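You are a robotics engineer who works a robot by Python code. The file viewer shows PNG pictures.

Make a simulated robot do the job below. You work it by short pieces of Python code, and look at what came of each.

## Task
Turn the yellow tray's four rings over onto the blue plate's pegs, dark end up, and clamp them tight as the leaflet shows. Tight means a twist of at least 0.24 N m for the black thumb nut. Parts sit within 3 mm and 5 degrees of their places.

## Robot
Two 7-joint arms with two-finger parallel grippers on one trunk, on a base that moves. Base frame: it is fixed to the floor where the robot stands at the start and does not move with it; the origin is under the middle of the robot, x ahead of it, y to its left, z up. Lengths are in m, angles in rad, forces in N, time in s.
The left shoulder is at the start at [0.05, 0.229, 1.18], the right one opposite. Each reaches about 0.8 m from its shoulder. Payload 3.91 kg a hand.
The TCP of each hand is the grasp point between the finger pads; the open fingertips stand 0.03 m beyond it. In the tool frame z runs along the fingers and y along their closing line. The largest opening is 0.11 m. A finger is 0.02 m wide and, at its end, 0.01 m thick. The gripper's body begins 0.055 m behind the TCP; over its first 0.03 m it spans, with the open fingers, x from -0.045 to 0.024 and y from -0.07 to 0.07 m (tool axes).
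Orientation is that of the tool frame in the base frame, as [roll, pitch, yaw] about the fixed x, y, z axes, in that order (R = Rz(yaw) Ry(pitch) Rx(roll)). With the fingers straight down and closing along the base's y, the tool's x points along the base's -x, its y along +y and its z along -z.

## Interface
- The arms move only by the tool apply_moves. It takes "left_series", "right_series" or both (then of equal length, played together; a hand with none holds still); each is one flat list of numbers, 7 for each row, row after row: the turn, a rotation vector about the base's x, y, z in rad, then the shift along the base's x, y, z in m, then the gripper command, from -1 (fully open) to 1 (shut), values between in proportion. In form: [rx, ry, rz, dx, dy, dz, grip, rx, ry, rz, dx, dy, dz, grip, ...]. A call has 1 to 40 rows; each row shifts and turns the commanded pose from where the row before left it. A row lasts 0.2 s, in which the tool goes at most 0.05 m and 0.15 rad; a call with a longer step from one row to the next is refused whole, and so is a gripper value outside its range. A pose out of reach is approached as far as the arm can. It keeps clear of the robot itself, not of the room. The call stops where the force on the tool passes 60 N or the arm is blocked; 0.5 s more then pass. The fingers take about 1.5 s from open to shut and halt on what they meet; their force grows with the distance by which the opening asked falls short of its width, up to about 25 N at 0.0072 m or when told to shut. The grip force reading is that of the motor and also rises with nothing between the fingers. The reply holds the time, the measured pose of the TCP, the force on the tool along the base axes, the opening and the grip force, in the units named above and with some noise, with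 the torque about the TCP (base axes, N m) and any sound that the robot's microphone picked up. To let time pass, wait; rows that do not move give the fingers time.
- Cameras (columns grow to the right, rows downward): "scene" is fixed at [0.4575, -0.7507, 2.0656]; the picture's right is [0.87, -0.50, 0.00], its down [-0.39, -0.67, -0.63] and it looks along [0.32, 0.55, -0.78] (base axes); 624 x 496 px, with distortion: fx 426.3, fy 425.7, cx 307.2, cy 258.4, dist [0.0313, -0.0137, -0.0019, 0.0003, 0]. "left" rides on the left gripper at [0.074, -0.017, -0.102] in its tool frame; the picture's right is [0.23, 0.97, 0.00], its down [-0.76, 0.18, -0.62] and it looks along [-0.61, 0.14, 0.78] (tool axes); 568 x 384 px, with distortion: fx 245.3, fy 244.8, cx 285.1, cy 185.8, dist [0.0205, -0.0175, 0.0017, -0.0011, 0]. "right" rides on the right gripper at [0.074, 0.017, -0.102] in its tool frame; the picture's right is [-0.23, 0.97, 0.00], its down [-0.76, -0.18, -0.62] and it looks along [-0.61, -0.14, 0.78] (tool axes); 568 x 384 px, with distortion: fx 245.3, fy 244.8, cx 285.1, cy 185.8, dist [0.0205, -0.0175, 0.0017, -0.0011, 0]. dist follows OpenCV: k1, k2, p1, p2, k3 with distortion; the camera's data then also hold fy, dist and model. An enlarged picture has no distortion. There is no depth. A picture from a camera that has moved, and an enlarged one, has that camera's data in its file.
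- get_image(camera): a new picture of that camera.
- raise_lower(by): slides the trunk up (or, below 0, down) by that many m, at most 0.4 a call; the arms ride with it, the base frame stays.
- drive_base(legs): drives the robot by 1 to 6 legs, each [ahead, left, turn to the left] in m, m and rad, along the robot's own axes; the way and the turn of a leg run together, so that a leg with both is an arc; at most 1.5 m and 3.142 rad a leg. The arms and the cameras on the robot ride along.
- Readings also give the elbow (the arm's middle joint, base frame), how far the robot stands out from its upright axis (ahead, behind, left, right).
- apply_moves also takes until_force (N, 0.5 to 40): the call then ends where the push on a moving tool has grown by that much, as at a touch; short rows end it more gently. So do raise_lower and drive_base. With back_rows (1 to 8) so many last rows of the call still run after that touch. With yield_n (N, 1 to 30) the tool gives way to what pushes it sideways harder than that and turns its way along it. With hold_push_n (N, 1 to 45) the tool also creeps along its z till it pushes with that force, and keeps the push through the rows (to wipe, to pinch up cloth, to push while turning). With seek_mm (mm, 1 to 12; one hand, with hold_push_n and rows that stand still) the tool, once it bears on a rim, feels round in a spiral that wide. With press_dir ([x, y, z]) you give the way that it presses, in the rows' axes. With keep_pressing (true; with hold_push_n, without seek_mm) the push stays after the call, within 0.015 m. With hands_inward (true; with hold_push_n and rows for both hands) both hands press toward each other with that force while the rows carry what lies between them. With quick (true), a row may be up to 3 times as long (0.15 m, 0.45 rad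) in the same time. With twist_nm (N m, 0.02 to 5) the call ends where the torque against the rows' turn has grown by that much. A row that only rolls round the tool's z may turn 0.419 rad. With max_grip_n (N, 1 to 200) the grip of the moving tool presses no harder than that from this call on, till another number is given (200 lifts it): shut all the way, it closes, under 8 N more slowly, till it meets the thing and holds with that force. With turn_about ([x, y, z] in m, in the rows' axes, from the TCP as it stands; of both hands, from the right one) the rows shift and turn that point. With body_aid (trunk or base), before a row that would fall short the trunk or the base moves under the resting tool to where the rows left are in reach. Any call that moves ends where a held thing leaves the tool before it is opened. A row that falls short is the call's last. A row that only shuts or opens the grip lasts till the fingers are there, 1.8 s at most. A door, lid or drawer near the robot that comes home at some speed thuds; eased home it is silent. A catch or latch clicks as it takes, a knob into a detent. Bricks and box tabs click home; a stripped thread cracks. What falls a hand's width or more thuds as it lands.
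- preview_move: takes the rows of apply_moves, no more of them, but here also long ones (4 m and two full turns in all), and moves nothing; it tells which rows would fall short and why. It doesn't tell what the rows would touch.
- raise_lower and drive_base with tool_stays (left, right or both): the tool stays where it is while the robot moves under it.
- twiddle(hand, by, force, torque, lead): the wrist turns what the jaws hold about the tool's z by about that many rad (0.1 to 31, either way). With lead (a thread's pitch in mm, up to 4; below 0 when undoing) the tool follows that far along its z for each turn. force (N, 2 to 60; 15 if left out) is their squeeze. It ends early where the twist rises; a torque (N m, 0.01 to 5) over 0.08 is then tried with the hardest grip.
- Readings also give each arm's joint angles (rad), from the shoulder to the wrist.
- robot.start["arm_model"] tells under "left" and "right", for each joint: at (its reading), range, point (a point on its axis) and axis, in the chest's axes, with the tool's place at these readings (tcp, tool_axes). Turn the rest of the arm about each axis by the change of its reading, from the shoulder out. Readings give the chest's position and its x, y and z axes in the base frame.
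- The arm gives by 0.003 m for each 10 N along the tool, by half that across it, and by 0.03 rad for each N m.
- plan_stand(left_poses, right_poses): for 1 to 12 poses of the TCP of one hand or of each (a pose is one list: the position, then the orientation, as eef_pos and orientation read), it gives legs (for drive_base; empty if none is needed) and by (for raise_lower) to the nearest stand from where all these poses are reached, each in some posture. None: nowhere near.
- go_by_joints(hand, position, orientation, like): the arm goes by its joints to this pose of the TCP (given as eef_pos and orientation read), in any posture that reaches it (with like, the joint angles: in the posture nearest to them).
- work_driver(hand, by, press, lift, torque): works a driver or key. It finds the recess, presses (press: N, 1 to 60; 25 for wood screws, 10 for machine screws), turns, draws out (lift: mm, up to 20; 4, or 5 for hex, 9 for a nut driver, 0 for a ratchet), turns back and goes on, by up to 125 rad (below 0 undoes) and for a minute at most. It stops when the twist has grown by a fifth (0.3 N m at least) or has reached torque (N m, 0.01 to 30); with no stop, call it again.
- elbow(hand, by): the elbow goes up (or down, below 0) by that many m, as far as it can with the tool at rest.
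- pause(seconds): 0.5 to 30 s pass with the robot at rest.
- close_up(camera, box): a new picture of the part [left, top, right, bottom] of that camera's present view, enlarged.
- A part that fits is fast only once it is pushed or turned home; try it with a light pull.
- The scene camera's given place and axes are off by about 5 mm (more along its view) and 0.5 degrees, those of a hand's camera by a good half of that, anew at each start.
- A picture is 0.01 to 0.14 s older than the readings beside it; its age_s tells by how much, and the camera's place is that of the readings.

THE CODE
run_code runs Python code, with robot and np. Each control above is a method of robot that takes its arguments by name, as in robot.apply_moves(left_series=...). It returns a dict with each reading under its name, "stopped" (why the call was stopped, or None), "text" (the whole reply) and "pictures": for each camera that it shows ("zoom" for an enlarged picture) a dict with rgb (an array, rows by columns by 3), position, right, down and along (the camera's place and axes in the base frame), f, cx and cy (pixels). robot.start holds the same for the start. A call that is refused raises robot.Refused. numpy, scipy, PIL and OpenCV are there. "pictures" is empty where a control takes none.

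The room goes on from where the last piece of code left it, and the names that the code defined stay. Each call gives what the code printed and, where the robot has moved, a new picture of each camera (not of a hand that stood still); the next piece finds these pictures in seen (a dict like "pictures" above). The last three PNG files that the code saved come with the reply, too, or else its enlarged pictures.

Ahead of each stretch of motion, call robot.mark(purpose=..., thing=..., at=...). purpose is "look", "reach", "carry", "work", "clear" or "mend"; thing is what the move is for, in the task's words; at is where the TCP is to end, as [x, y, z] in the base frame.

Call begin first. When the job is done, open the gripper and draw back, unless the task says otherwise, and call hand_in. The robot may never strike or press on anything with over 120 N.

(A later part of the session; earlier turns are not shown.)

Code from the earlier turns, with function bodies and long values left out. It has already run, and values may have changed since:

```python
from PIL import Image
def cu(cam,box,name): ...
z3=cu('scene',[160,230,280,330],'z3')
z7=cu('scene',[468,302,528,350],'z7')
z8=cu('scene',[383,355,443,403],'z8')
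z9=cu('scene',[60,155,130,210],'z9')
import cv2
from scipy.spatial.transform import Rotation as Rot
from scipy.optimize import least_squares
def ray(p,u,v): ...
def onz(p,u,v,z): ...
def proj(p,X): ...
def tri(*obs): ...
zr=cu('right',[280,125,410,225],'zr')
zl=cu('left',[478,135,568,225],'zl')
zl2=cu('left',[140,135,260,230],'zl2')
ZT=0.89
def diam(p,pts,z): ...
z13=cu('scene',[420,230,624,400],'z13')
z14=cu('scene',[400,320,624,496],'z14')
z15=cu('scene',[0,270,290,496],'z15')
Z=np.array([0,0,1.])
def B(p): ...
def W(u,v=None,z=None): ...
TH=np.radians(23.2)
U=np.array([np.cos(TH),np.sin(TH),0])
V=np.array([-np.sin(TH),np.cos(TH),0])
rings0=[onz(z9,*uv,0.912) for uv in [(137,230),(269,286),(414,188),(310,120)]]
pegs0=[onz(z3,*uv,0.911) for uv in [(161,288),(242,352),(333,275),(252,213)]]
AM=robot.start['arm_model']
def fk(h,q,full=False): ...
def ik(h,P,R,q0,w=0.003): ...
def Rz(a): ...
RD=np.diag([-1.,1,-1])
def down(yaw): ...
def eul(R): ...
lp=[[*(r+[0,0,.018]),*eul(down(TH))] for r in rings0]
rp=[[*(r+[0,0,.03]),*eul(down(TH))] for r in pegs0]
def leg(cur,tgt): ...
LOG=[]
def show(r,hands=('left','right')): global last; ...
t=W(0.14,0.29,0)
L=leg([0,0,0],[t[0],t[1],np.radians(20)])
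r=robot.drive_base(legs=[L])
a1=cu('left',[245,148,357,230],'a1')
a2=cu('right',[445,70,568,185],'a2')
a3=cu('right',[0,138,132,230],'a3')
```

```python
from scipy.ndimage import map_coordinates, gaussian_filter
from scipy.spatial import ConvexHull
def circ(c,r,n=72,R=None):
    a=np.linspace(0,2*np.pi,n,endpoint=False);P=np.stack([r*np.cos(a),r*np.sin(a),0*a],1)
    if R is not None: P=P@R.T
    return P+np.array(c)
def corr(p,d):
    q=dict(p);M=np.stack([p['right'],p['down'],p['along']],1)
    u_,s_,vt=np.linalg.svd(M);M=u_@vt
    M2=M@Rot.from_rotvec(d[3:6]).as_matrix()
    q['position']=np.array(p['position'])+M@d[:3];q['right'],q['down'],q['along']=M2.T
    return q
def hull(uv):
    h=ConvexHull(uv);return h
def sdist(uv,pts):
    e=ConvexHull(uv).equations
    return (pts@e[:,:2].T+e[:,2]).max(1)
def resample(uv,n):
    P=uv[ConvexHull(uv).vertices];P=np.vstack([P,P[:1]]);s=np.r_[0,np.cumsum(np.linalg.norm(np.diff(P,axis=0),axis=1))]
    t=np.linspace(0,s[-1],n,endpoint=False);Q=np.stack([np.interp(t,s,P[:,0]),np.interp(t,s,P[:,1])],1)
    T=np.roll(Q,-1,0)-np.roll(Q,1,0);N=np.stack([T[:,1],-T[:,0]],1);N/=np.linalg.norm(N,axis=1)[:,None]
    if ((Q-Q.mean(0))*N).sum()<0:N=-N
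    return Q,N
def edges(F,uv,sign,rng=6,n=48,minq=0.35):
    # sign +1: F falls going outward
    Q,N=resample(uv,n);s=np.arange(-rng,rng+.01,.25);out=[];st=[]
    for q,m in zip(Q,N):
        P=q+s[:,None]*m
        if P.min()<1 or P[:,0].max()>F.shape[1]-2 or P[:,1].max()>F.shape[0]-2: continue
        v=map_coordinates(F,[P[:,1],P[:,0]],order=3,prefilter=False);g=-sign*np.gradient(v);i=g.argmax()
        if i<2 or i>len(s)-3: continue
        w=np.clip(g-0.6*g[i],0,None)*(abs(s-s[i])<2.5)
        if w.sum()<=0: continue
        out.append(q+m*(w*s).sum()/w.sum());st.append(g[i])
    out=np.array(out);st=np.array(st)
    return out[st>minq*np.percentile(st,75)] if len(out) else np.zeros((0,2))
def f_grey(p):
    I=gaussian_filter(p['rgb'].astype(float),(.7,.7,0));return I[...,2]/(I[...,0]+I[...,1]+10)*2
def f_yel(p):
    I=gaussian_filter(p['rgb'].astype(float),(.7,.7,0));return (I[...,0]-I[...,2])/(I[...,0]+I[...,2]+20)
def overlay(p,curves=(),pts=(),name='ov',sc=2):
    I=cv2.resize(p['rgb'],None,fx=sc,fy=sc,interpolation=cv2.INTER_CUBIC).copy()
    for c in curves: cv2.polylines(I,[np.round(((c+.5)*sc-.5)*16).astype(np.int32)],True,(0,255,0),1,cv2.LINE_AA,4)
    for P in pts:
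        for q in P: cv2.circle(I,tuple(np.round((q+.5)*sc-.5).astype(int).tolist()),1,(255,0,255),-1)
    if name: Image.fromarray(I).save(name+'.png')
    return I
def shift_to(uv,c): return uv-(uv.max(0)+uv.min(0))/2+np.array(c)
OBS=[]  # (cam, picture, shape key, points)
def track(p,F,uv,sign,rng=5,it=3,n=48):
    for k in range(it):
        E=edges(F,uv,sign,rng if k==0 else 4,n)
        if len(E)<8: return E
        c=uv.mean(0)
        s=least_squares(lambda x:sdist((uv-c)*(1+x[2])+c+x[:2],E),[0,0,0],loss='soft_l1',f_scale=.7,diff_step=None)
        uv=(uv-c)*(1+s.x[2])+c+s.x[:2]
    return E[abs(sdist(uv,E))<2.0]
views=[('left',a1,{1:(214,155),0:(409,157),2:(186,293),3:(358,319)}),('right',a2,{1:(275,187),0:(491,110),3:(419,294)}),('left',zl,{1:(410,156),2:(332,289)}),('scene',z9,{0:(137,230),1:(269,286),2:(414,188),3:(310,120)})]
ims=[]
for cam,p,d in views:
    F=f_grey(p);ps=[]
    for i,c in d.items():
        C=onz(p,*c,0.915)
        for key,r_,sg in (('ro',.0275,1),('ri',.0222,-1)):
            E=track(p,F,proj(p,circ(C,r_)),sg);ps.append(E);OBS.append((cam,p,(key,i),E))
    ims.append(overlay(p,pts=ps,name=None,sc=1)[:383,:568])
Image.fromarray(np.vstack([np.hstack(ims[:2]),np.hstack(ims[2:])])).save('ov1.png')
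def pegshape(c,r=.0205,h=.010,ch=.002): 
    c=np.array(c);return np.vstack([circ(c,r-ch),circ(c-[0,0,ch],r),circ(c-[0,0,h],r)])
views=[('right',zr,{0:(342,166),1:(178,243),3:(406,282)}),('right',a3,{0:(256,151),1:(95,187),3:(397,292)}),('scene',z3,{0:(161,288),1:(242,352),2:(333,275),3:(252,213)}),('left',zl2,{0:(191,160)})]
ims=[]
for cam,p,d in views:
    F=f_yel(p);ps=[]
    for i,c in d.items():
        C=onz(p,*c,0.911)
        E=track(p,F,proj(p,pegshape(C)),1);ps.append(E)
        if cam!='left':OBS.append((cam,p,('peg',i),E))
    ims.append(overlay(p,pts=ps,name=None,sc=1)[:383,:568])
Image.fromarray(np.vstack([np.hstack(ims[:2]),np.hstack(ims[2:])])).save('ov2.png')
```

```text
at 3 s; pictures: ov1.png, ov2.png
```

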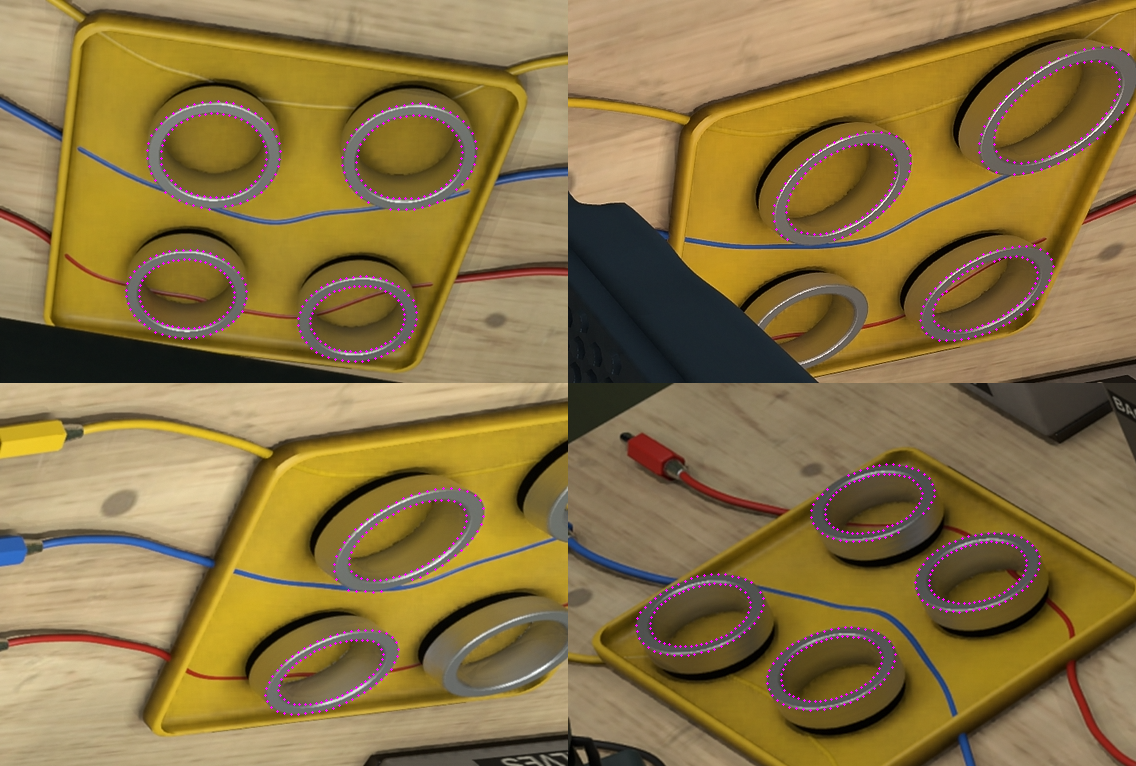

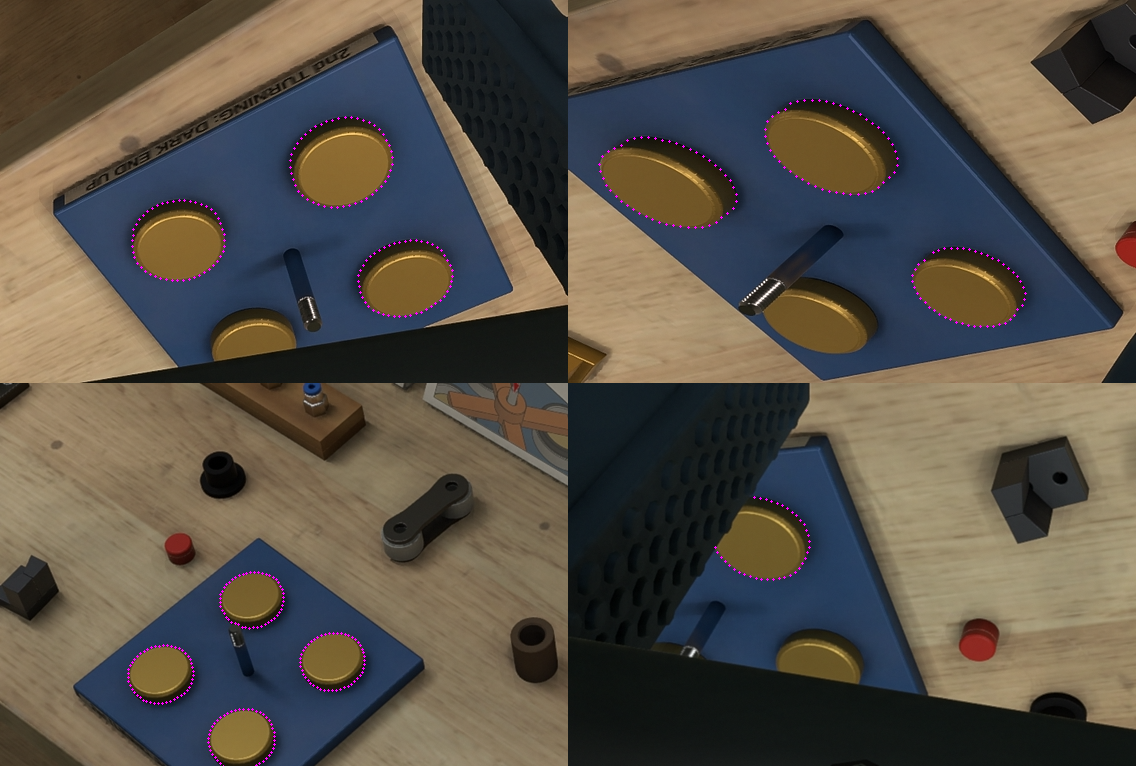

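```python
PAR={}  # name -> (value, prior mean, prior sd)
def par(n,v,sd): 
    v=np.atleast_1d(np.array(v,float));PAR[n]=[v.copy(),v.copy(),np.ones_like(v)*np.array(sd)]
for c,s,a in (('left',.003,.005),('right',.003,.005),('scene',.006,.009)): par('cam_'+c,np.zeros(6),[s,s,s*1.3,a,a,a])
for i in range(4): par(f'ring{i}',rings0[i][:2],.05)
par('ringz',.915,.02);par('ro',.0275,.003);par('ri',.0222,.003)
par('plate',[*np.mean(pegs0,0)[:2],np.radians(20.4)],[.05,.05,.1]);par('pegz',.911,.02);par('pegd',.04,.003);par('pegr',.0205,.003);par('pegh',.01,.003);par('pegc',.002,.001);par('zt',.89,.02)
SG=[(-1,1),(-1,-1),(1,-1),(1,1)]
def pegc(X,i):
    return np.r_[X['plate'][:2],X['pegz']]+Rz(X['plate'][2])@np.array([SG[i][0],SG[i][1],0])*X['pegd'][0]
def shape(X,key):
    k=key[0]
    if k in('ro','ri'): return circ(np.r_[X[f'ring{key[1]}'],X['ringz']],X[k][0])
    if k=='peg': return pegshape(pegc(X,key[1]),X['pegr'][0],X['pegh'][0],X['pegc'][0])
    return SH[k](X,key)
SH={}
PTS=[] # (cam,p,fun name,uv)
def pid(cam,p): return 'n_%s_%.3f_%.3f_%.3f'%(cam,*np.round(np.array(p['position'])/.004)*.004)
def camfix(X,cam,p):
    d=X['cam_'+cam].copy();n=pid(cam,p)
    if n in X: d=d+X[n]
    return corr(p,d)
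def getX(): return {n:v[0] for n,v in PAR.items()}
def BA(verbose=True):
    global X
    for o in OBS+PTS:
        if o[0]!='scene' and pid(o[0],o[1]) not in PAR: par(pid(o[0],o[1]),np.zeros(6),[.0003]*3+[.0007]*3)
    names=list(PAR);ix=np.cumsum([0]+[len(PAR[n][0]) for n in names])
    mu=np.concatenate([PAR[n][1] for n in names]);sd=np.concatenate([PAR[n][2] for n in names]);x0=(np.concatenate([PAR[n][0] for n in names])-mu)/sd
    def un(x):
        v=mu+x*sd;return {n:v[ix[i]:ix[i+1]] for i,n in enumerate(names)}
    def parts(x):
        X=un(x);out=[];cache={}
        for cam,p,key,E in OBS:
            if id(p) not in cache: cache[id(p)]=camfix(X,cam,p)
            out.append(sdist(proj(cache[id(p)],shape(X,key)),E)/(0.6*np.sqrt(max(len(E),8)/8)))
        for cam,p,fn,uv in PTS:
            out.append((proj(camfix(X,cam,p),fn(X))[0]-uv)/1.5)
        return out
    s=least_squares(lambda x:np.concatenate(parts(x)+[x]),x0,loss='soft_l1',f_scale=2.,max_nfev=25)
    X=un(s.x);cov=np.linalg.inv(s.jac.T@s.jac);e=np.sqrt(np.diag(cov))*sd
    for i,n in enumerate(names):
        PAR[n][0]=X[n]
        if verbose and (not n.startswith('n_') or verbose>1): print(n,X[n],'+-',e[ix[i]:ix[i+1]])
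    print('rms',np.round([np.sqrt((q**2).mean()) for q in parts(s.x)],2))
def knot(name,obs):
    cam,p,uv=obs[0];par(name,onz(p,*uv,.89)[:2],.05)
    for cam,p,uv in obs: PTS.append((cam,p,lambda X,n=name:np.r_[X[n],X['zt']],np.array(uv,float)))
knot('k1',[('scene',z3,(189,417)),('right',zr,(130,143)),('right',a3,(42,62))])
knot('k2',[('scene',z9,(391,457)),('left',zl,(119,120))])
knot('k3',[('scene',z9,(243,87)),('left',a1,(496,320)),('right',a2,(543,251))])
par('studz',.953,.02)
for cam,p,uv in [('scene',z3,(235,245)),('right',zr,(312,326)),('right',a3,(181,308))]: PTS.append((cam,p,lambda X:np.r_[X['plate'][:2],X['studz']],np.array(uv,float)))
import time;t0=time.time();BA();print(time.time()-t0)
```

```text
cam_left [ 0.0011 -0.0009  0.0019  0.0033 -0.0007 -0.0025] +- [0.0019 0.002  0.0025 0.0016 0.0018 0.0016]
cam_right [-0.0023 -0.0005 -0.     -0.0028  0.0024  0.0023] +- [0.0019 0.002  0.0026 0.0015 0.0015 0.0015]
cam_scene [ 0.0017 -0.0039 -0.0024  0.0006 -0.0037  0.0071] +- [0.0034 0.003  0.0037 0.0012 0.0016 0.0016]
ring0 [0.3151 0.8902] +- [0.0025 0.0025]
ring1 [0.3582 0.8226] +- [0.0025 0.0024]
ring2 [0.4308 0.8556] +- [0.0027 0.0026]
ring3 [0.401  0.9301] +- [0.0027 0.0026]
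ringz [0.9208] +- [0.0027]
ro [0.0273] +- [0.0001]
ri [0.0215] +- [0.0001]
plate [0.5765 0.1233 0.345 ] +- [0.0027 0.0024 0.0021]
pegz [0.9245] +- [0.0027]
pegd [0.0401] +- [0.0001]
pegr [0.0209] +- [0.0001]
pegh [0.01] +- [0.0005]
pegc [0.0022] +- [0.0005]
zt [0.8996] +- [0.0027]
k1 [0.5064 0.0587] +- [0.0026 0.0024]
k2 [0.379  0.7084] +- [0.0025 0.0025]
k3 [0.38   1.0016] +- [0.0027 0.0029]
studz [0.9621] +- [0.0027]
rms [0.31 0.22 0.26 0.24 0.31 0.16 0.26 0.23 0.3  0.23 0.37 0.22 0.32 0.38 0.5  0.27 0.35 0.39 0.37 0.17 0.2  0.18 0.26 0.21 0.43 0.26 0.2  0.2  0.19
 0.23 0.26 0.18 0.29 0.28 0.23 0.32 0.38 0.53 0.36 0.22 0.16 0.15 0.2  0.21 0.52 0.68 0.18]
32.2853627204895
at 3 s; pictures: none, as the robot has not moved
```

```python
a4=cu('right',[468,98,528,146],'a4')
p=camfix(X,'right',a4);c=np.r_[X['ring1'],X['ringz']]
overlay(a4,[proj(p,circ(c,.0275)),proj(p,circ(c-[0,0,.014],.0275)),proj(p,circ(c-[0,0,.019],.0255))],name='ov1')
p=camfix(X,'scene',z9)
cs=[]
for i in range(4):
    c=np.r_[X[f'ring{i}'],X['ringz']];cs+=[proj(p,circ(c-[0,0,.014],.0275)),proj(p,circ(c-[0,0,.019],.0255))]
overlay(z9,cs,name='ov2')
for i in range(4): print(B(np.r_[X[f'ring{i}'],X['ringz']]),B(pegc(X,i)))
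for uv in [(86,15),(527,78),(410,372),(45,326)]: print(B(onz(camfix(X,'left',a1),*uv,0.908)))
```

```text
[0.6403 0.6941 0.9208] [ 0.5408 -0.0713  0.9245]
[0.6533 0.615  0.9208] [ 0.536  -0.1514  0.9245]
[0.733  0.6167 0.9208] [ 0.6161 -0.1562  0.9245]
[0.735  0.6969 0.9208] [ 0.6209 -0.0761  0.9245]
[0.6039 0.5561 0.908 ]
[0.6018 0.7339 0.908 ]
[0.7785 0.7367 0.908 ]
[0.7778 0.5553 0.908 ]
at 3 s; pictures: a4.png, ov1.png, ov2.png
```

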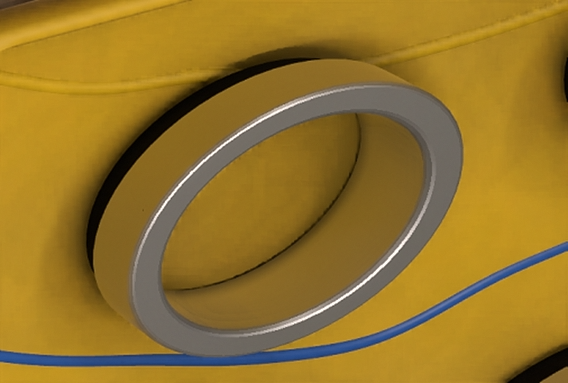

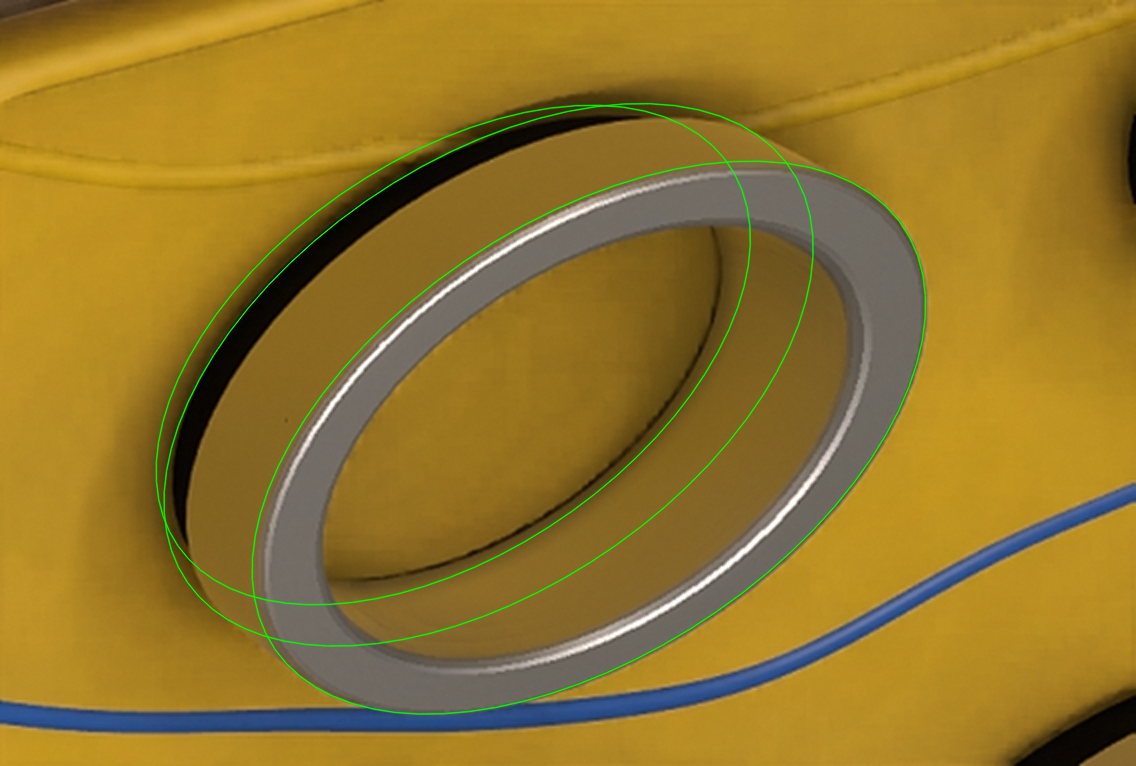

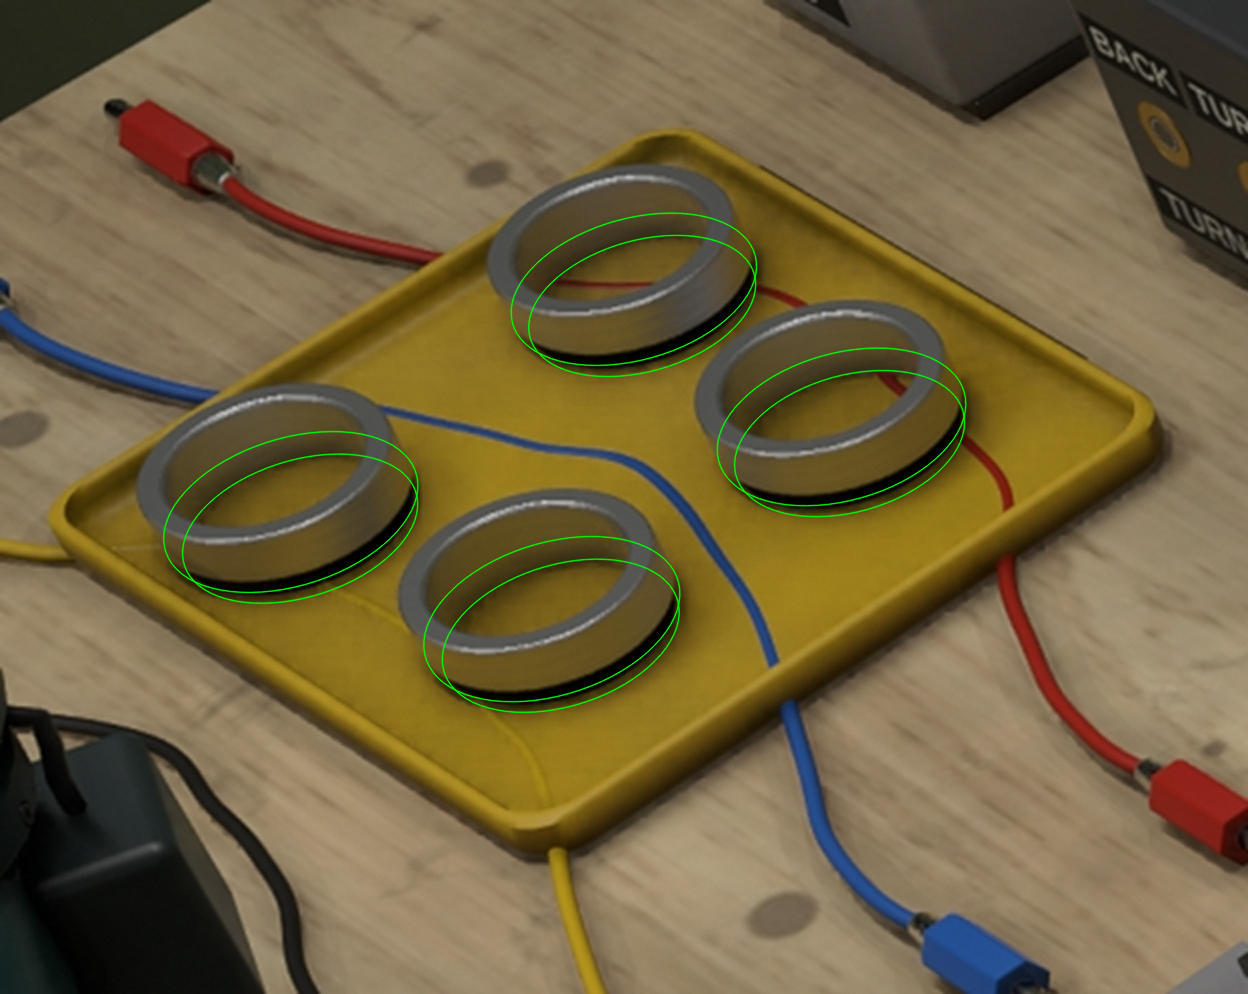

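```python
from scipy.interpolate import BSpline
def pose(h,r=None):
    r=r or last
    return np.array(r[h+'_eef_pos']),Rot.from_euler('xyz',r[h+'_orientation']).as_matrix()
def G(w): return float(np.clip(1-w/0.055,-1,1))
def sstep(s,a,b):
    t=np.clip((s-a)/max(b-a,1e-9),0,1);return t*t*(3-2*t)
def lin(s,a,b):
    t=np.clip((s-a)/max(b-a,1e-9),0,1);return 0.5*t+0.5*t*t*(3-2*t)
def path(start,pts,R1=None,win=(0,1),g=1.,g0=None,gat=0.,v=.042,w=.135,n=None,rv=None):
    P0,R0=start;C=np.array([P0]+[np.array(p,float) for p in pts]);k=min(3,len(C)-1)
    if len(C)==4:k=2 if False else 3
    t=np.r_[[0]*k,np.linspace(0,1,len(C)-k+1),[1]*k];P=BSpline(t,C,k)(np.linspace(0,1,600))
    L=np.r_[0,np.cumsum(np.linalg.norm(np.diff(P,axis=0),axis=1))]
    s=L/L[-1] if L[-1]>1e-6 else np.linspace(0,1,600)
    if rv is None: rv=Rot.from_matrix((R0 if R1 is None else R1)@R0.T).as_rotvec()
    a=lin(s,*win);cost=np.r_[0,np.cumsum(((np.diff(L)/v)**4+(np.diff(a)*np.linalg.norm(rv)/w)**4)**.25+1e-9)]
    T=cost[-1];N=n or int(np.ceil(T+1.3 if T>1.5 else max(1,T*1.6)))
    wts=np.ones(N)
    if N>=3: wts[0]=.55;wts[-1]=.4
    if N>=6: wts[1]=.9;wts[-2]=.8;wts[0]=.5
    if not n:
        while T/wts.sum()>1.05: wts=np.insert(wts,len(wts)//2,1.)
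    c=np.r_[0,np.cumsum(wts)]/wts.sum()*T
    Pi=np.stack([np.interp(c,cost,P[:,j]) for j in range(3)],1);ai=np.interp(c,cost,a);si=np.interp(c,cost,s)
    rows=[[*(rv*(ai[i+1]-ai[i])),*(Pi[i+1]-Pi[i]),(g if (g0 is None or si[i+1]>=gat) else g0)] for i in range(len(wts))]
    return np.array(rows)
def endp(start,rows):
    P,R=start
    for r in rows: P=P+r[3:6];R=Rot.from_rotvec(r[:3]).as_matrix()@R
    return P,R
def still(g,n=1): return np.array([[0,0,0,0,0,0,g]]*n,float)
def pad(a,n,front=False):
    if len(a)>=n: return a
    return np.vstack([still(a[0,6],n-len(a)),a]) if front else np.vstack([a,still(a[-1,6],n-len(a))])
def args(L=None,R=None):
    n=max(len(x) for x in (L,R) if x is not None);kw={}
    if L is not None: kw['left_series']=[float(x) for x in pad(L,n).ravel()]
    if R is not None: kw['right_series']=[float(x) for x in pad(R,n).ravel()]
    return kw
def go(L=None,R=None,quiet=False,**kw):
    r=robot.apply_moves(**args(L,R),**kw)
    show(r,[h for h,x in(('left',L),('right',R)) if x is not None])
    ex=[l for l in r['text'].split('\n') if not l.startswith(('left_','right_','time_s','trunk travel','robot x','stands out','chest'))]
    if ex: print('  >>',ex)
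    return r
def prev(L=None,R=None): print(robot.preview_move(**args(L,R))['text'])
def chest(r=None):
    r=r or last;return np.array(r['chest position']),np.array(r['chest axes']).T
def simq(h,start,rows,q=None):
    c,Rc=chest();q=np.array(last[h+'_joint angles']) if q is None else q;P,R=start;Q=[];worst=0
    for r in rows:
        P,R=endp((P,R),[r]);q,e=ik(h,Rc.T@(P-c),Rc.T@R,q);Q.append(q);worst=max(worst,e)
    return np.array(Q),worst
def frame(x,z):
    z=np.array(z,float);z/=np.linalg.norm(z);x=np.array(x,float);x=x-z*(x@z);x/=np.linalg.norm(x);return np.stack([x,np.cross(z,x),z],1)
def camdir(al): al=np.radians(al);return Z*np.cos(al)-U*np.sin(al)
HO=W(0.55,0.29,1.10)   # the ring's silver face at the hand-over
RLH=frame(camdir(65),-V);RRH=frame(camdir(-25),V)
PLH=HO+0.020*V;PRH=HO-0.032*V
RLP=down(TH+np.radians(45));RRP=down(X['plate'][2]-np.pi/2)
ring=lambda i:np.r_[X[f'ring{i}'],X['ringz']]
L1=path(pose('left'),[ring(1)+[0,0,.16],ring(1)+[0,0,.065]],RLP,g=G(.068))
R1=path(pose('right'),[PRH-.045*V],RRH,g=G(.072))
print(len(L1),len(R1));prev(L1,R1)
Q,e=simq('left',pose('left'),L1);print(Q[-1],e);ql=Q[-1]
Q,e=simq('right',pose('right'),R1);print(Q[::3],Q[-1],e);qr=Q[-1]
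sl=endp(pose('left'),L1);L2=path(sl,[sl[0]+[0,0,.1],PLH+.1*V,PLH],RLH,win=(.05,.95))
Q,e=simq('left',sl,L2,ql);print(Q[::3],Q[-1],e)
sr=endp(pose('right'),R1);R2=path(sr,[sr[0]-.1*V,pegc(X,2)+[0,0,.15],pegc(X,2)+[0,0,.05]],RRP,win=(.05,.9))
Q,e=simq('right',sr,R2,qr);print(Q[::3],Q[-1],e)
R1b=np.vstack([pad(R1,len(L1)+len(L2)),path(sr,[PRH],g=G(.072))])
prev(np.vstack([L1,L2]),R1b)
prev(None,np.vstack([R1,R2]))
```

```text
10 19
every row is in reach
[-0.8423  2.4616  0.358   1.5612 -0.8954  0.9916 -1.9758] 1.096385472375296e-06
[[ 1.7208  0.0581 -1.2149  1.6316 -1.346   1.8908 -1.4512]
 [ 1.5882  0.2011 -1.1452  1.6268 -1.2275  1.8014 -1.3142]
 [ 1.445   0.338  -1.0711  1.6407 -1.1113  1.6718 -1.1707]
 [ 1.2858  0.474  -0.9964  1.6855 -1.0052  1.5003 -1.0342]
 [ 1.1077  0.607  -0.9218  1.7594 -0.9068  1.286  -0.9112]
 [ 0.9111  0.7319 -0.8464  1.8519 -0.8081  1.0353 -0.8095]
 [ 0.7526  0.8153 -0.7813  1.9129 -0.7207  0.8494 -0.7625]] [ 0.7526  0.8153 -0.7813  1.9129 -0.7207  0.8494 -0.7625] 1.700898312990033e-06
[[-0.7954  2.4589  0.3635  1.5703 -0.8812  1.0324 -1.9772]
 [-0.6657  2.2696  0.4838  1.7133 -0.7307  1.0351 -2.0571]
 [-0.7255  2.084   0.628   1.8478 -0.5515  0.9071 -2.1946]
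 [-0.9811  1.9819  0.8427  1.9585 -0.2551  0.7315 -2.5078]
 [-1.1019  2.1224  0.8793  2.0392  0.2371  0.5786 -2.952 ]] [-1.1019  2.2621  0.9112  2.0406  0.3169  0.4933 -2.952 ] 0.280192496004489
[[ 0.7274  0.854  -0.7426  1.8988 -0.6787  0.8988 -0.7936]
 [ 0.8952  1.0103 -0.7547  1.7567 -0.7602  1.2503 -0.7706]
 [ 1.0954  1.0354 -0.8292  1.6204 -0.9847  1.5647 -0.7954]
 [ 1.2431  1.0275 -0.9218  1.5338 -1.2733  1.7818 -0.9174]
 [ 1.3065  1.0394 -1.0371  1.4849 -1.6101  1.8389 -1.1242]
 [ 1.2245  1.0568 -1.1101  1.4076 -1.7635  1.6956 -1.2678]] [ 1.2245  1.0568 -1.1101  1.4076 -1.7635  1.6956 -1.2678] 2.0934237702414363e-06
left hand would fall short: row 23, 24, 25 (row 23: joint 1, 7 at its end (1 is at the shoulder); short by 0.025 m and 0.105 rad; another posture of the arm reaches the last pose; with body_aid the robot looks for a place from which the rows are in reach)
every row is in reach
at 3 s; pictures: scene
```

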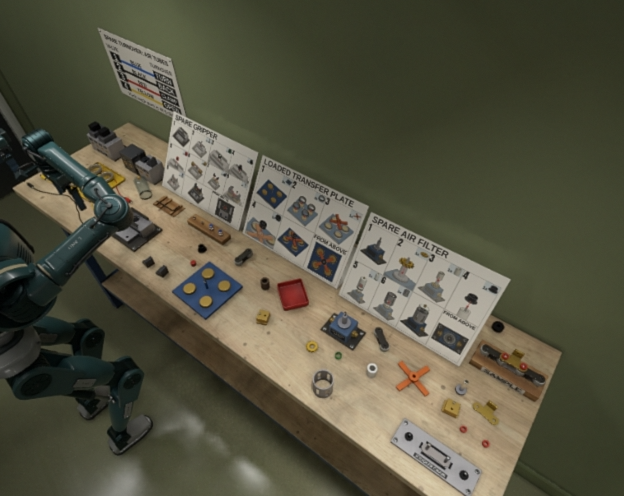

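```python
c,Rc=chest()
def ikw(h,P,R,q0):
    c,Rc=chest();return ik(h,Rc.T@(P-c),Rc.T@R,np.array(q0,float))
def fkw(h,q):
    c,Rc=chest();P,R,pts,ax=fk(h,q,True);return c+Rc@P,Rc@R,c+pts@Rc.T
hov=ring(1)+[0,0,.075]
q0=np.array(last['left_joint angles'])
for seed in ([1.2,1.0,-1.1,1.4,-1.7,1.6,-2],[1.2,1.0,1.1,1.4,-1.7,1.6,-2],[1.2,1.0,-1.1,1.4,-1,1.3,-2],[1.,1.3,-1.1,1.4,-.8,1.2,-2]):
    q,e=ikw('left',hov,RLP,seed);print(q,e,'elbow',B(fkw('left',q)[2][3]))
    q2,e=ikw('left',PLH,RLH,q);print('   HO',q2,e,'elbow',B(fkw('left',q2)[2][3]))
    for s in np.linspace(0,1,6):
        P,R,pts=fkw('left',q0+(q-q0)*s);print('      ',B(P),B(R[:,2]),B(pts[3]))
```

```text
[ 1.2671  0.9948 -1.1224  1.5612 -1.7387  1.7577 -1.7856] 3.2321377933532192e-06 elbow [0.3939 0.7579 1.1334]
   HO [ 0.4949  0.5908 -0.4509  2.0233 -1.1848  0.9211 -2.0074] 1.6868489830626664e-05 elbow [0.3515 0.6756 0.9578]
       [0.4451 0.5749 1.1936] [ 0.0019 -0.0004 -1.    ] [0.2188 0.7719 1.3585]
       [0.4786 0.6476 1.177 ] [ 0.0988 -0.1308 -0.9865] [0.2025 0.8089 1.2896]
       [0.5122 0.6911 1.128 ] [ 0.1229 -0.2219 -0.9673] [0.2184 0.826  1.2186]
       [0.5547 0.6928 1.0672] [ 0.0833 -0.2547 -0.9634] [0.2632 0.8222 1.1616]
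       [0.6035 0.6603 1.018 ] [ 0.0196 -0.1905 -0.9815] [0.3265 0.7985 1.1312]
       [0.6533 0.615  0.9958] [-0.  0. -1.] [0.3939 0.7579 1.1334]
[ 1.0003  0.8704 -0.6969  1.5613 -1.9597  1.9571 -1.8449] 3.057899584472681e-05 elbow [0.3993 0.7362 1.0799]
   HO [ 0.3813  0.2733 -0.1802  2.0234 -1.4378  1.2537 -1.9082] 1.2583223002728908e-05 elbow [0.336  0.5911 0.9094]
       [0.4451 0.5749 1.1936] [ 0.0019 -0.0004 -1.    ] [0.2188 0.7719 1.3585]
       [0.4813 0.649  1.1806] [ 0.1112 -0.0929 -0.9894] [0.2098 0.8106 1.2847]
       [0.5157 0.6983 1.1351] [ 0.142  -0.1541 -0.9778] [0.2282 0.8265 1.2078]
       [0.5571 0.7071 1.0748] [ 0.1072 -0.1779 -0.9782] [0.2717 0.8184 1.1414]
       [0.6051 0.6753 1.0225] [ 0.0411 -0.1362 -0.9898] [0.3327 0.7874 1.0965]
       [0.6533 0.615  0.9958] [ 0. -0. -1.] [0.3993 0.7362 1.0799]
[ 1.4154  1.0229 -1.3354  1.5611 -1.6523  1.6719 -1.7747] 8.577832904594896e-06 elbow [0.3927 0.7623 1.1572]
   HO [ 0.5873  0.7168 -0.6036  2.0233 -1.0373  0.7864 -2.0957] 2.0027425090389775e-05 elbow [0.3601 0.7048 0.9885]
       [0.4451 0.5749 1.1936] [ 0.0019 -0.0004 -1.    ] [0.2188 0.7719 1.3585]
       [0.4776 0.6475 1.1751] [ 0.0964 -0.1517 -0.9837] [0.1991 0.8088 1.2898]
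       [0.5114 0.6877 1.1236] [ 0.1189 -0.2593 -0.9584] [0.2147 0.826  1.2197]
       [0.5549 0.6845 1.0621] [ 0.0756 -0.2967 -0.952 ] [0.2614 0.8228 1.1665]
       [0.6037 0.6511 1.0145] [ 0.0108 -0.2199 -0.9755] [0.3265 0.8005 1.1438]
       [0.6533 0.615  0.9958] [-0. -0. -1.] [0.3927 0.7623 1.1572]
[ 1.4158  1.023  -1.336   1.5611 -1.6521  1.6716 -1.7747] 1.131899439877627e-05 elbow [0.3927 0.7623 1.1573]
   HO [ 0.5875  0.7171 -0.604   2.0233 -1.037   0.7861 -2.096 ] 2.003652416724938e-05 elbow [0.3601 0.7048 0.9886]
       [0.4451 0.5749 1.1936] [ 0.0019 -0.0004 -1.    ] [0.2188 0.7719 1.3585]
       [0.4776 0.6475 1.1751] [ 0.0964 -0.1517 -0.9837] [0.1991 0.8088 1.2898]
       [0.5114 0.6877 1.1236] [ 0.1189 -0.2594 -0.9584] [0.2147 0.826  1.2197]
       [0.5549 0.6845 1.0621] [ 0.0756 -0.2968 -0.9519] [0.2614 0.8228 1.1665]
       [0.6037 0.651  1.0145] [ 0.0108 -0.22   -0.9754] [0.3265 0.8005 1.1438]
       [0.6533 0.615  0.9958] [-0. -0. -1.] [0.3927 0.7623 1.1573]
at 3 s; pictures: none, as the robot has not moved
```

```python
robot.mark(purpose='reach',thing='first ring',at=(ring(1)+[0,0,.020]).tolist())
hov=ring(1)+[0,0,.085]
r=robot.go_by_joints(hand='left',position=hov.tolist(),orientation=eul(RLP),like=[1.42,1.02,-1.33,1.56,-1.65,1.67,-1.77]);show(r)
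b1=cu('left',[175,20,415,215],'b1')
```

```text
t 6.9 stopped None
left B [0.6536 0.6135 1.0056] ori [3.14, -0.003, -1.953] F [0.2, -0.6, 0.3] M [-0.01, -0.02, 0.01] open 0.1102 gf 0.2 
   q [1.379, 1.012, -1.258, 1.562, -1.672, 1.721, -1.775] elbow [0.3964 0.7606 1.1538]
right B [0.4895 0.3386 1.1518] ori [-3.141, 0.0, -2.792] F [0.6, 0.4, -0.9] M [-0.01, 0.01, 0.01] open 0.11 gf 0.0 
   q [1.745, 0.031, -1.23, 1.634, -1.365, 1.897, -1.473] elbow [0.4814 0.0556 1.2429]
at 7 s; pictures: scene, left, b1.png
```

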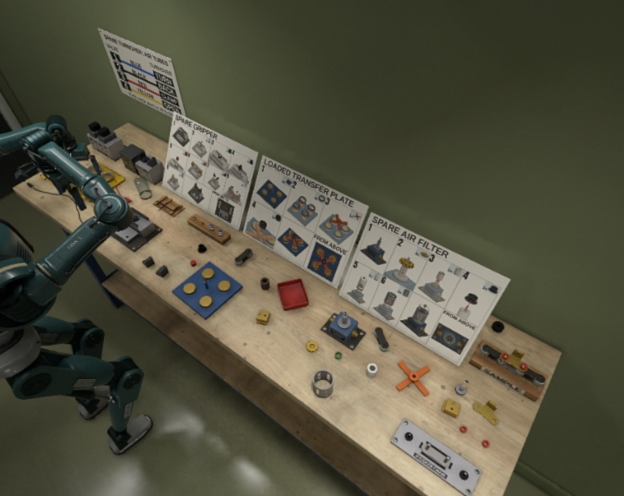

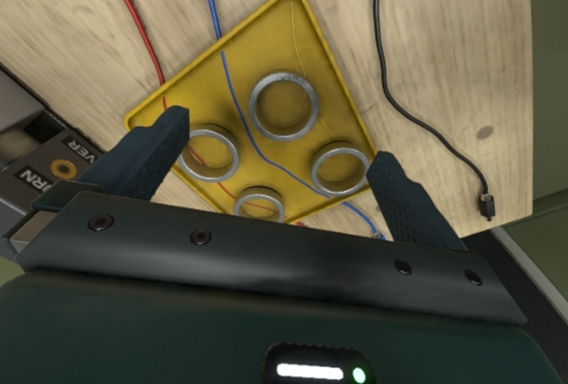

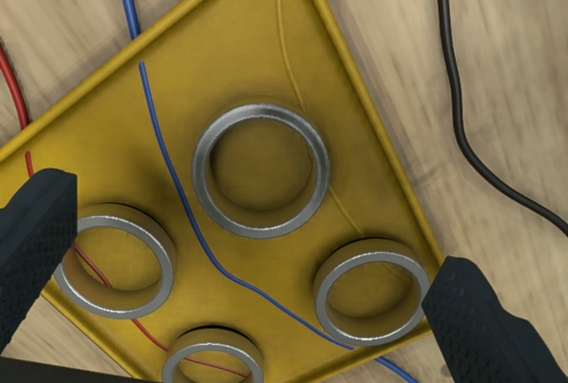

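```python
def addrings(cam,p,ids,name='ov1',rng=7):
    F=f_grey(p);ps=[];pc=camfix(X,cam,p);cs=[]
    for i in ids:
        for key,sg in (('ro',1),('ri',-1)):
            uv=proj(pc,shape(X,(key,i)));cs.append(uv)
            E=track(p,F,uv,sg,rng=rng);ps.append(E)
            if len(E)>12: OBS.append((cam,p,(key,i),E))
    overlay(p,cs,ps,name)
addrings('left',b1,[0,1,2])
# faster solver: per-observation numeric jacobian over only the parameters that matter
class Spy(dict):
    def __getitem__(s,k): s.used.add(k);return dict.__getitem__(s,k)
def BA(verbose=True,only=None):
    global X
    for o in OBS+PTS:
        if o[0]!='scene' and pid(o[0],o[1]) not in PAR: par(pid(o[0],o[1]),np.zeros(6),[.0003]*3+[.0007]*3)
    names=list(PAR);ix=dict(zip(names,np.cumsum([0]+[len(PAR[n][0]) for n in names])))
    mu=np.concatenate([PAR[n][1] for n in names]);sd=np.concatenate([PAR[n][2] for n in names]);x=(np.concatenate([PAR[n][0] for n in names])-mu)/sd
    fs=[(lambda X,o=o:sdist(proj(camfix(X,o[0],o[1]),shape(X,o[2])),o[3])/(0.6*np.sqrt(max(len(o[3]),8)/8))) for o in OBS]
    fs+=[(lambda X,o=o:(proj(camfix(X,o[0],o[1]),o[2](X))[0]-o[3])/1.5) for o in PTS]+list(EXTRA)
    for it in range(4):
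        v=mu+x*sd;X_=Spy({n:v[ix[n]:ix[n]+len(PAR[n][0])] for n in names});H=np.eye(len(x));g=x.copy();rms=[]
        for f in fs:
            X_.used=set();r=f(X_);us=list(X_.used);cols=[ix[n]+j for n in us for j in range(len(PAR[n][0]))];J=np.zeros((len(r),len(cols)))
            for k,cix in enumerate(cols):
                h=min(sd[cix]*.02,2e-5);v[cix]+=h;J[:,k]=(f(X_)-r)/h*sd[cix];v[cix]-=h
            w=1/np.sqrt(1+(r/1.5)**2) if it else np.ones(len(r))
            H[np.ix_(cols,cols)]+=J.T@(J*w[:,None]);g[cols]+=J.T@(w*r);rms.append(np.sqrt((r**2).mean()))
        dx=-np.linalg.solve(H,g);x=x+dx
        if it and abs(dx).max()<.03: break
    v=mu+x*sd;e=np.sqrt(np.diag(np.linalg.inv(H)))*sd;X={n:v[ix[n]:ix[n]+len(PAR[n][0])].copy() for n in names}
    for n in names:
        PAR[n][0]=X[n]
        if verbose and (not n.startswith('n_') or verbose>1) and (only is None or n.startswith(only)): print(n,X[n],'+-',e[ix[n]:ix[n]+len(X[n])])
    print('rms',np.round(rms,1))
EXTRA=[]
t0=time.time();BA(2);print(time.time()-t0)
```

```text
cam_left [-0.0019  0.0004  0.004   0.0032 -0.0013 -0.0006] +- [0.0007 0.0014 0.0018 0.0012 0.0013 0.0012]
cam_right [-0.0042  0.0013  0.0018 -0.0031  0.0006  0.0044] +- [0.0009 0.0014 0.0018 0.0014 0.0012 0.0011]
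cam_scene [ 0.0035 -0.0012 -0.0049  0.001  -0.002   0.009 ] +- [0.0023 0.0022 0.0032 0.001  0.0013 0.0011]
ring0 [0.3193 0.8889] +- [0.0007 0.0008]
ring1 [0.3622 0.8211] +- [0.0007 0.0008]
ring2 [0.435  0.8539] +- [0.0008 0.0008]
ring3 [0.4054 0.9286] +- [0.0008 0.0008]
ringz [0.92] +- [0.0022]
ro [0.0274] +- [0.]
ri [0.0216] +- [0.]
plate [0.5789 0.1202 0.3423] +- [0.0011 0.0012 0.0016]
pegz [0.9238] +- [0.0022]
pegd [0.0402] +- [0.0001]
pegr [0.0209] +- [0.0001]
pegh [0.01] +- [0.0005]
pegc [0.0022] +- [0.0005]
zt [0.8988] +- [0.0022]
k1 [0.5086 0.0556] +- [0.0012 0.0013]
k2 [0.3828 0.7065] +- [0.0009 0.0012]
k3 [0.3845 1.0002] +- [0.0009 0.0013]
studz [0.9614] +- [0.0022]
n_left_0.120_0.664_1.296 [ 0.      0.0002 -0.0002 -0.0005 -0.      0.0005] +- [0.0003 0.0003 0.0003 0.0006 0.0006 0.0006]
n_right_0.240_0.496_1.256 [-0.0003  0.      0.0001 -0.0001 -0.0006  0.0002] +- [0.0003 0.0003 0.0003 0.0006 0.0006 0.0007]
n_left_0.216_0.284_1.296 [-0.0001 -0.0002 -0.      0.0004 -0.0003 -0.0003] +- [0.0003 0.0003 0.0003 0.0006 0.0006 0.0006]
n_right_0.272_0.080_1.256 [ 0.0002 -0.     -0.0001  0.0001  0.0006 -0.0001] +- [0.0003 0.0003 0.0003 0.0006 0.0007 0.0007]
n_left_0.348_0.748_1.108 [ 0.     -0.      0.0002  0.0001  0.0002 -0.0002] +- [0.0003 0.0003 0.0003 0.0007 0.0007 0.0006]
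rms [0.3 0.2 0.3 0.2 0.3 0.2 0.2 0.2 0.3 0.2 0.4 0.2 0.3 0.4 0.5 0.3 0.4 0.4 0.4 0.2 0.2 0.2 0.3 0.2 0.4 0.3 0.2 0.2 0.2 0.2 0.3 0.2 0.3 0.3 0.2 0.3 0.4
 0.3 0.2 0.3 0.3 0.3 0.4 0.5 0.4 0.2 0.1 0.2 0.2 0.2 0.5 0.7 0.2]
2.418914556503296
at 7 s; pictures: ov1.png
```

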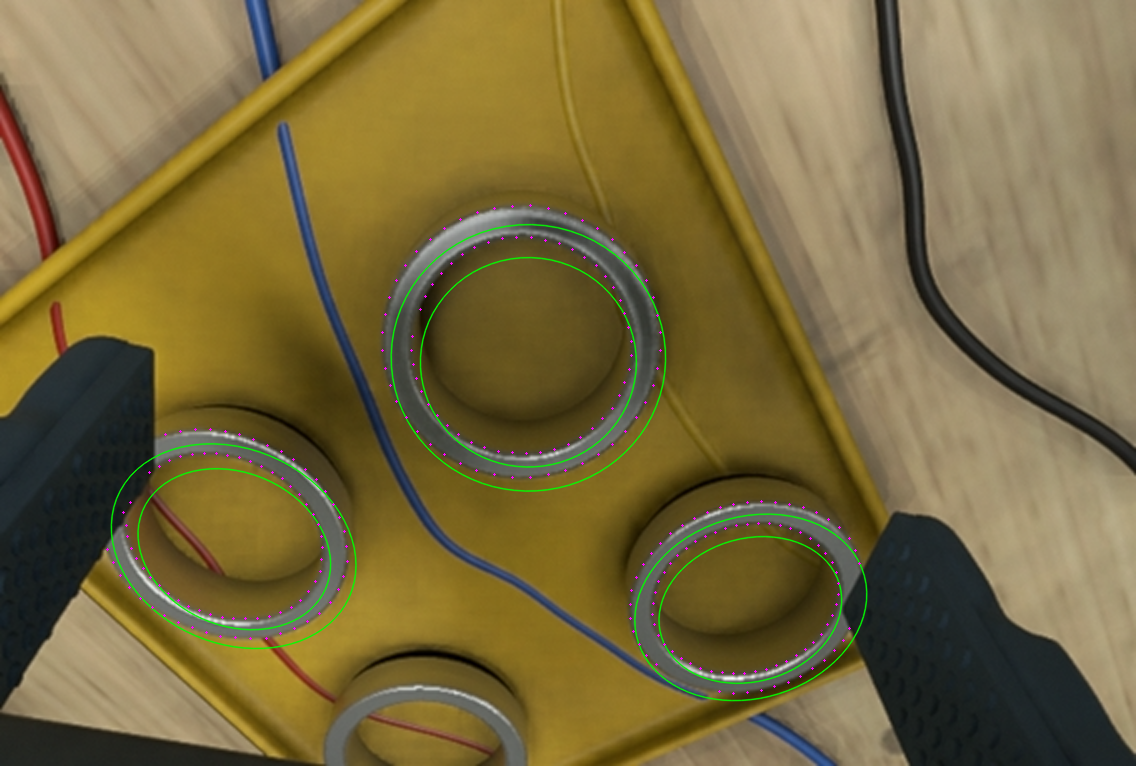

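```python
def toolpts(h,pts,r=None):
    P,R=pose(h,r);return np.atleast_2d(pts)@R.T+P
ims=[];FT={}
for h,boxes in (('left',([140,90,230,151],[340,135,430,196])),('right',([145,135,235,196],[350,92,440,153]))):
    row=[]
    for j,b in enumerate(boxes):
        p=robot.close_up(camera=h,box=b)['pictures']['zoom'];FT[h,j]=p;sy=(-1,1)[j];w=last[h+'_opening']/2
        pc=camfix(X,h,p)
        c1=proj(pc,toolpts(h,[[.01,sy*w,.03],[-.01,sy*w,.03],[-.01,sy*w,0],[.01,sy*w,0]]));c2=proj(pc,toolpts(h,[[.01,sy*w,.03],[-.01,sy*w,.03],[-.01,sy*(w+.01),.03],[.01,sy*(w+.01),.03]]))
        q=dict(p);q['rgb']=(255*(p['rgb']/255.)**.5).astype(np.uint8)
        row.append(overlay(q,[c1,c2],name=None,sc=1)[:383,:568])
    ims.append(np.hstack(row))
Image.fromarray(np.vstack(ims)).save('ov1.png')
```

```text
at 7 s; pictures: ov1.png
```

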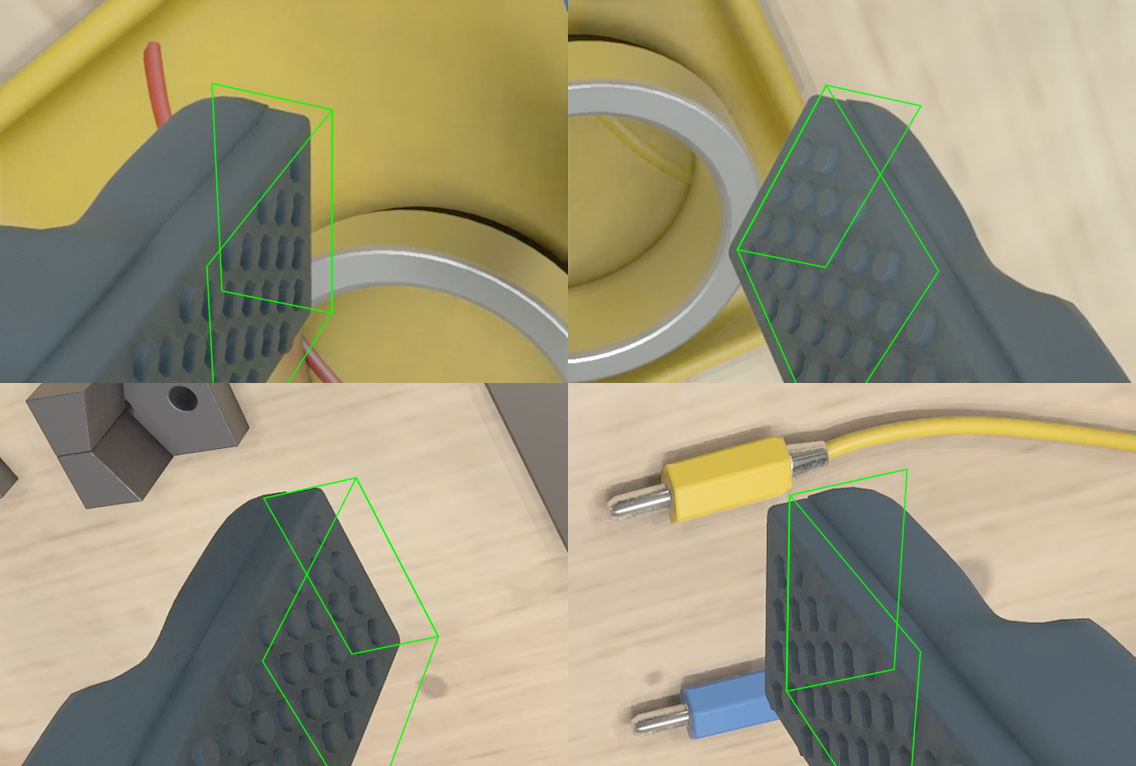

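```python
def camintool(h,p,r):
    P,R=pose(h,r);M=np.stack([p['right'],p['down'],p['along']],1);return R.T@(np.array(p['position'])-P),R.T@M
CT={}
for h,lst in (('left',[(robot.start['pictures']['left'],robot.start),(a1,LOG[0]),(b1,LOG[1])]),('right',[(robot.start['pictures']['right'],robot.start),(a2,LOG[0]),(FT['right',0],LOG[1])])):
    ts=[];Ms=[]
    for p,r in lst:
        t,M=camintool(h,p,r);ts.append(t);Ms.append(M);print(h,t,Rot.from_matrix(M).as_rotvec())
    CT[h]=(np.mean(ts,0),Rot.from_matrix(np.array(Ms)).mean().as_matrix())
print([ (p['position'],p['along']) for p in (b1,FT['left',0],FT['left',1])])
par('tip',[.0095,.03,0.],[.001,.0006,.0005])
def intool(h,p):
    q=dict(p);q['position']=CT[h][0];q['right'],q['down'],q['along']=CT[h][1].T;return q
for h,j,near,far in [('left',0,(310,116),(311,312)),('left',1,(240,96),(161,252)),('right',0,(321,105),(400,258)),('right',1,(200,124),(198,311))]:
    q=intool(h,FT[h,j]);w=last[h+'_opening']/2;sy=(-1,1)[j]
    for sx,uv in ((1,near),(-1,far)):
        EXTRA.append(lambda X,q=q,h=h,sx=sx,sy=sy,w=w,uv=uv:(proj(corr(q,X['cam_'+h]),[sx*X['tip'][0],sy*(w+X['tip'][2]),X['tip'][1]])[0]-uv)/5.)
BA()
```

```text
left [ 0.0722 -0.0163 -0.1034] [-0.5683 -0.4504  1.2882]
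left [ 0.072  -0.0164 -0.1028] [-0.5681 -0.4509  1.2871]
left [ 0.0724 -0.0164 -0.1032] [-0.5665 -0.451   1.2866]
right [ 0.0754  0.0164 -0.1038] [-0.4779 -0.6043  1.725 ]
right [ 0.0739  0.0194 -0.1037] [-0.4764 -0.6024  1.7208]
right [ 0.075   0.0177 -0.1034] [-0.478  -0.6025  1.725 ]
[(array([0.3476, 0.7483, 1.109 ]), array([ 0.0937,  0.614 , -0.7837])), (array([0.3476, 0.7483, 1.109 ]), array([ 0.0937,  0.614 , -0.7837])), (array([0.3476, 0.7483, 1.109 ]), array([ 0.0937,  0.614 , -0.7837]))]
cam_left [-0.0006 -0.0003  0.0055  0.0039 -0.0008 -0.002 ] +- [0.0003 0.0005 0.001  0.0011 0.001  0.001 ]
cam_right [-0.0022  0.0001  0.0037 -0.0028  0.002   0.0028] +- [0.0003 0.0005 0.001  0.0014 0.0011 0.0009]
cam_scene [ 0.0039 -0.0034  0.0002  0.0003 -0.0036  0.0075] +- [0.002  0.0017 0.0025 0.001  0.0012 0.0009]
ring0 [0.3181 0.8894] +- [0.0004 0.0005]
ring1 [0.3611 0.8218] +- [0.0004 0.0005]
ring2 [0.4336 0.8546] +- [0.0004 0.0006]
ring3 [0.4039 0.9291] +- [0.0004 0.0006]
ringz [0.9188] +- [0.0011]
ro [0.0273] +- [0.]
ri [0.0216] +- [0.]
plate [0.579  0.1229 0.3445] +- [0.0008 0.0005 0.0014]
pegz [0.9221] +- [0.0013]
pegd [0.0401] +- [0.0001]
pegr [0.0209] +- [0.0001]
pegh [0.01] +- [0.0005]
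pegc [0.0022] +- [0.0005]
zt [0.8973] +- [0.0012]
k1 [0.5088 0.0584] +- [0.0009 0.0007]
k2 [0.3818 0.7078] +- [0.0006 0.001 ]
k3 [0.383  1.0007] +- [0.0006 0.0012]
studz [0.9597] +- [0.0012]
tip [ 0.0095  0.0299 -0.    ] +- [0.0002 0.0006 0.0003]
rms [0.3 0.2 0.3 0.2 0.3 0.2 0.2 0.2 0.4 0.2 0.4 0.2 0.3 0.4 0.5 0.3 0.4 0.4 0.4 0.2 0.2 0.2 0.3 0.2 0.5 0.3 0.2 0.2 0.2 0.2 0.3 0.2 0.3 0.3 0.2 0.3 0.4
 0.3 0.2 0.3 0.3 0.4 0.5 0.5 0.3 0.2 0.1 0.1 0.1 0.2 0.5 0.7 0.2 0.2 0.2 1.  0.3 0.5 0.7 0.2 0.3]
at 7 s; pictures: none, as the robot has not moved
```

```python
for k in range(4):
    r=robot.get_image(camera='right');p=r['pictures']['right'];print([k for k in r if k!='pictures'],p['position'],p['along'],r.get('right_eef_pos'))
print(r['text'])
```

```text
['stopped', 'text', 'taken'] [0.24   0.495  1.2552] [ 0.6186  0.0739 -0.7823] None
['stopped', 'text', 'taken'] [0.24   0.495  1.2552] [ 0.6186  0.0739 -0.7823] None
['stopped', 'text', 'taken'] [0.24   0.495  1.2552] [ 0.6186  0.0739 -0.7823] None
['stopped', 'text', 'taken'] [0.24   0.495  1.2552] [ 0.6186  0.0739 -0.7823] None
taken
at 7 s; pictures: none, as the robot has not moved
```

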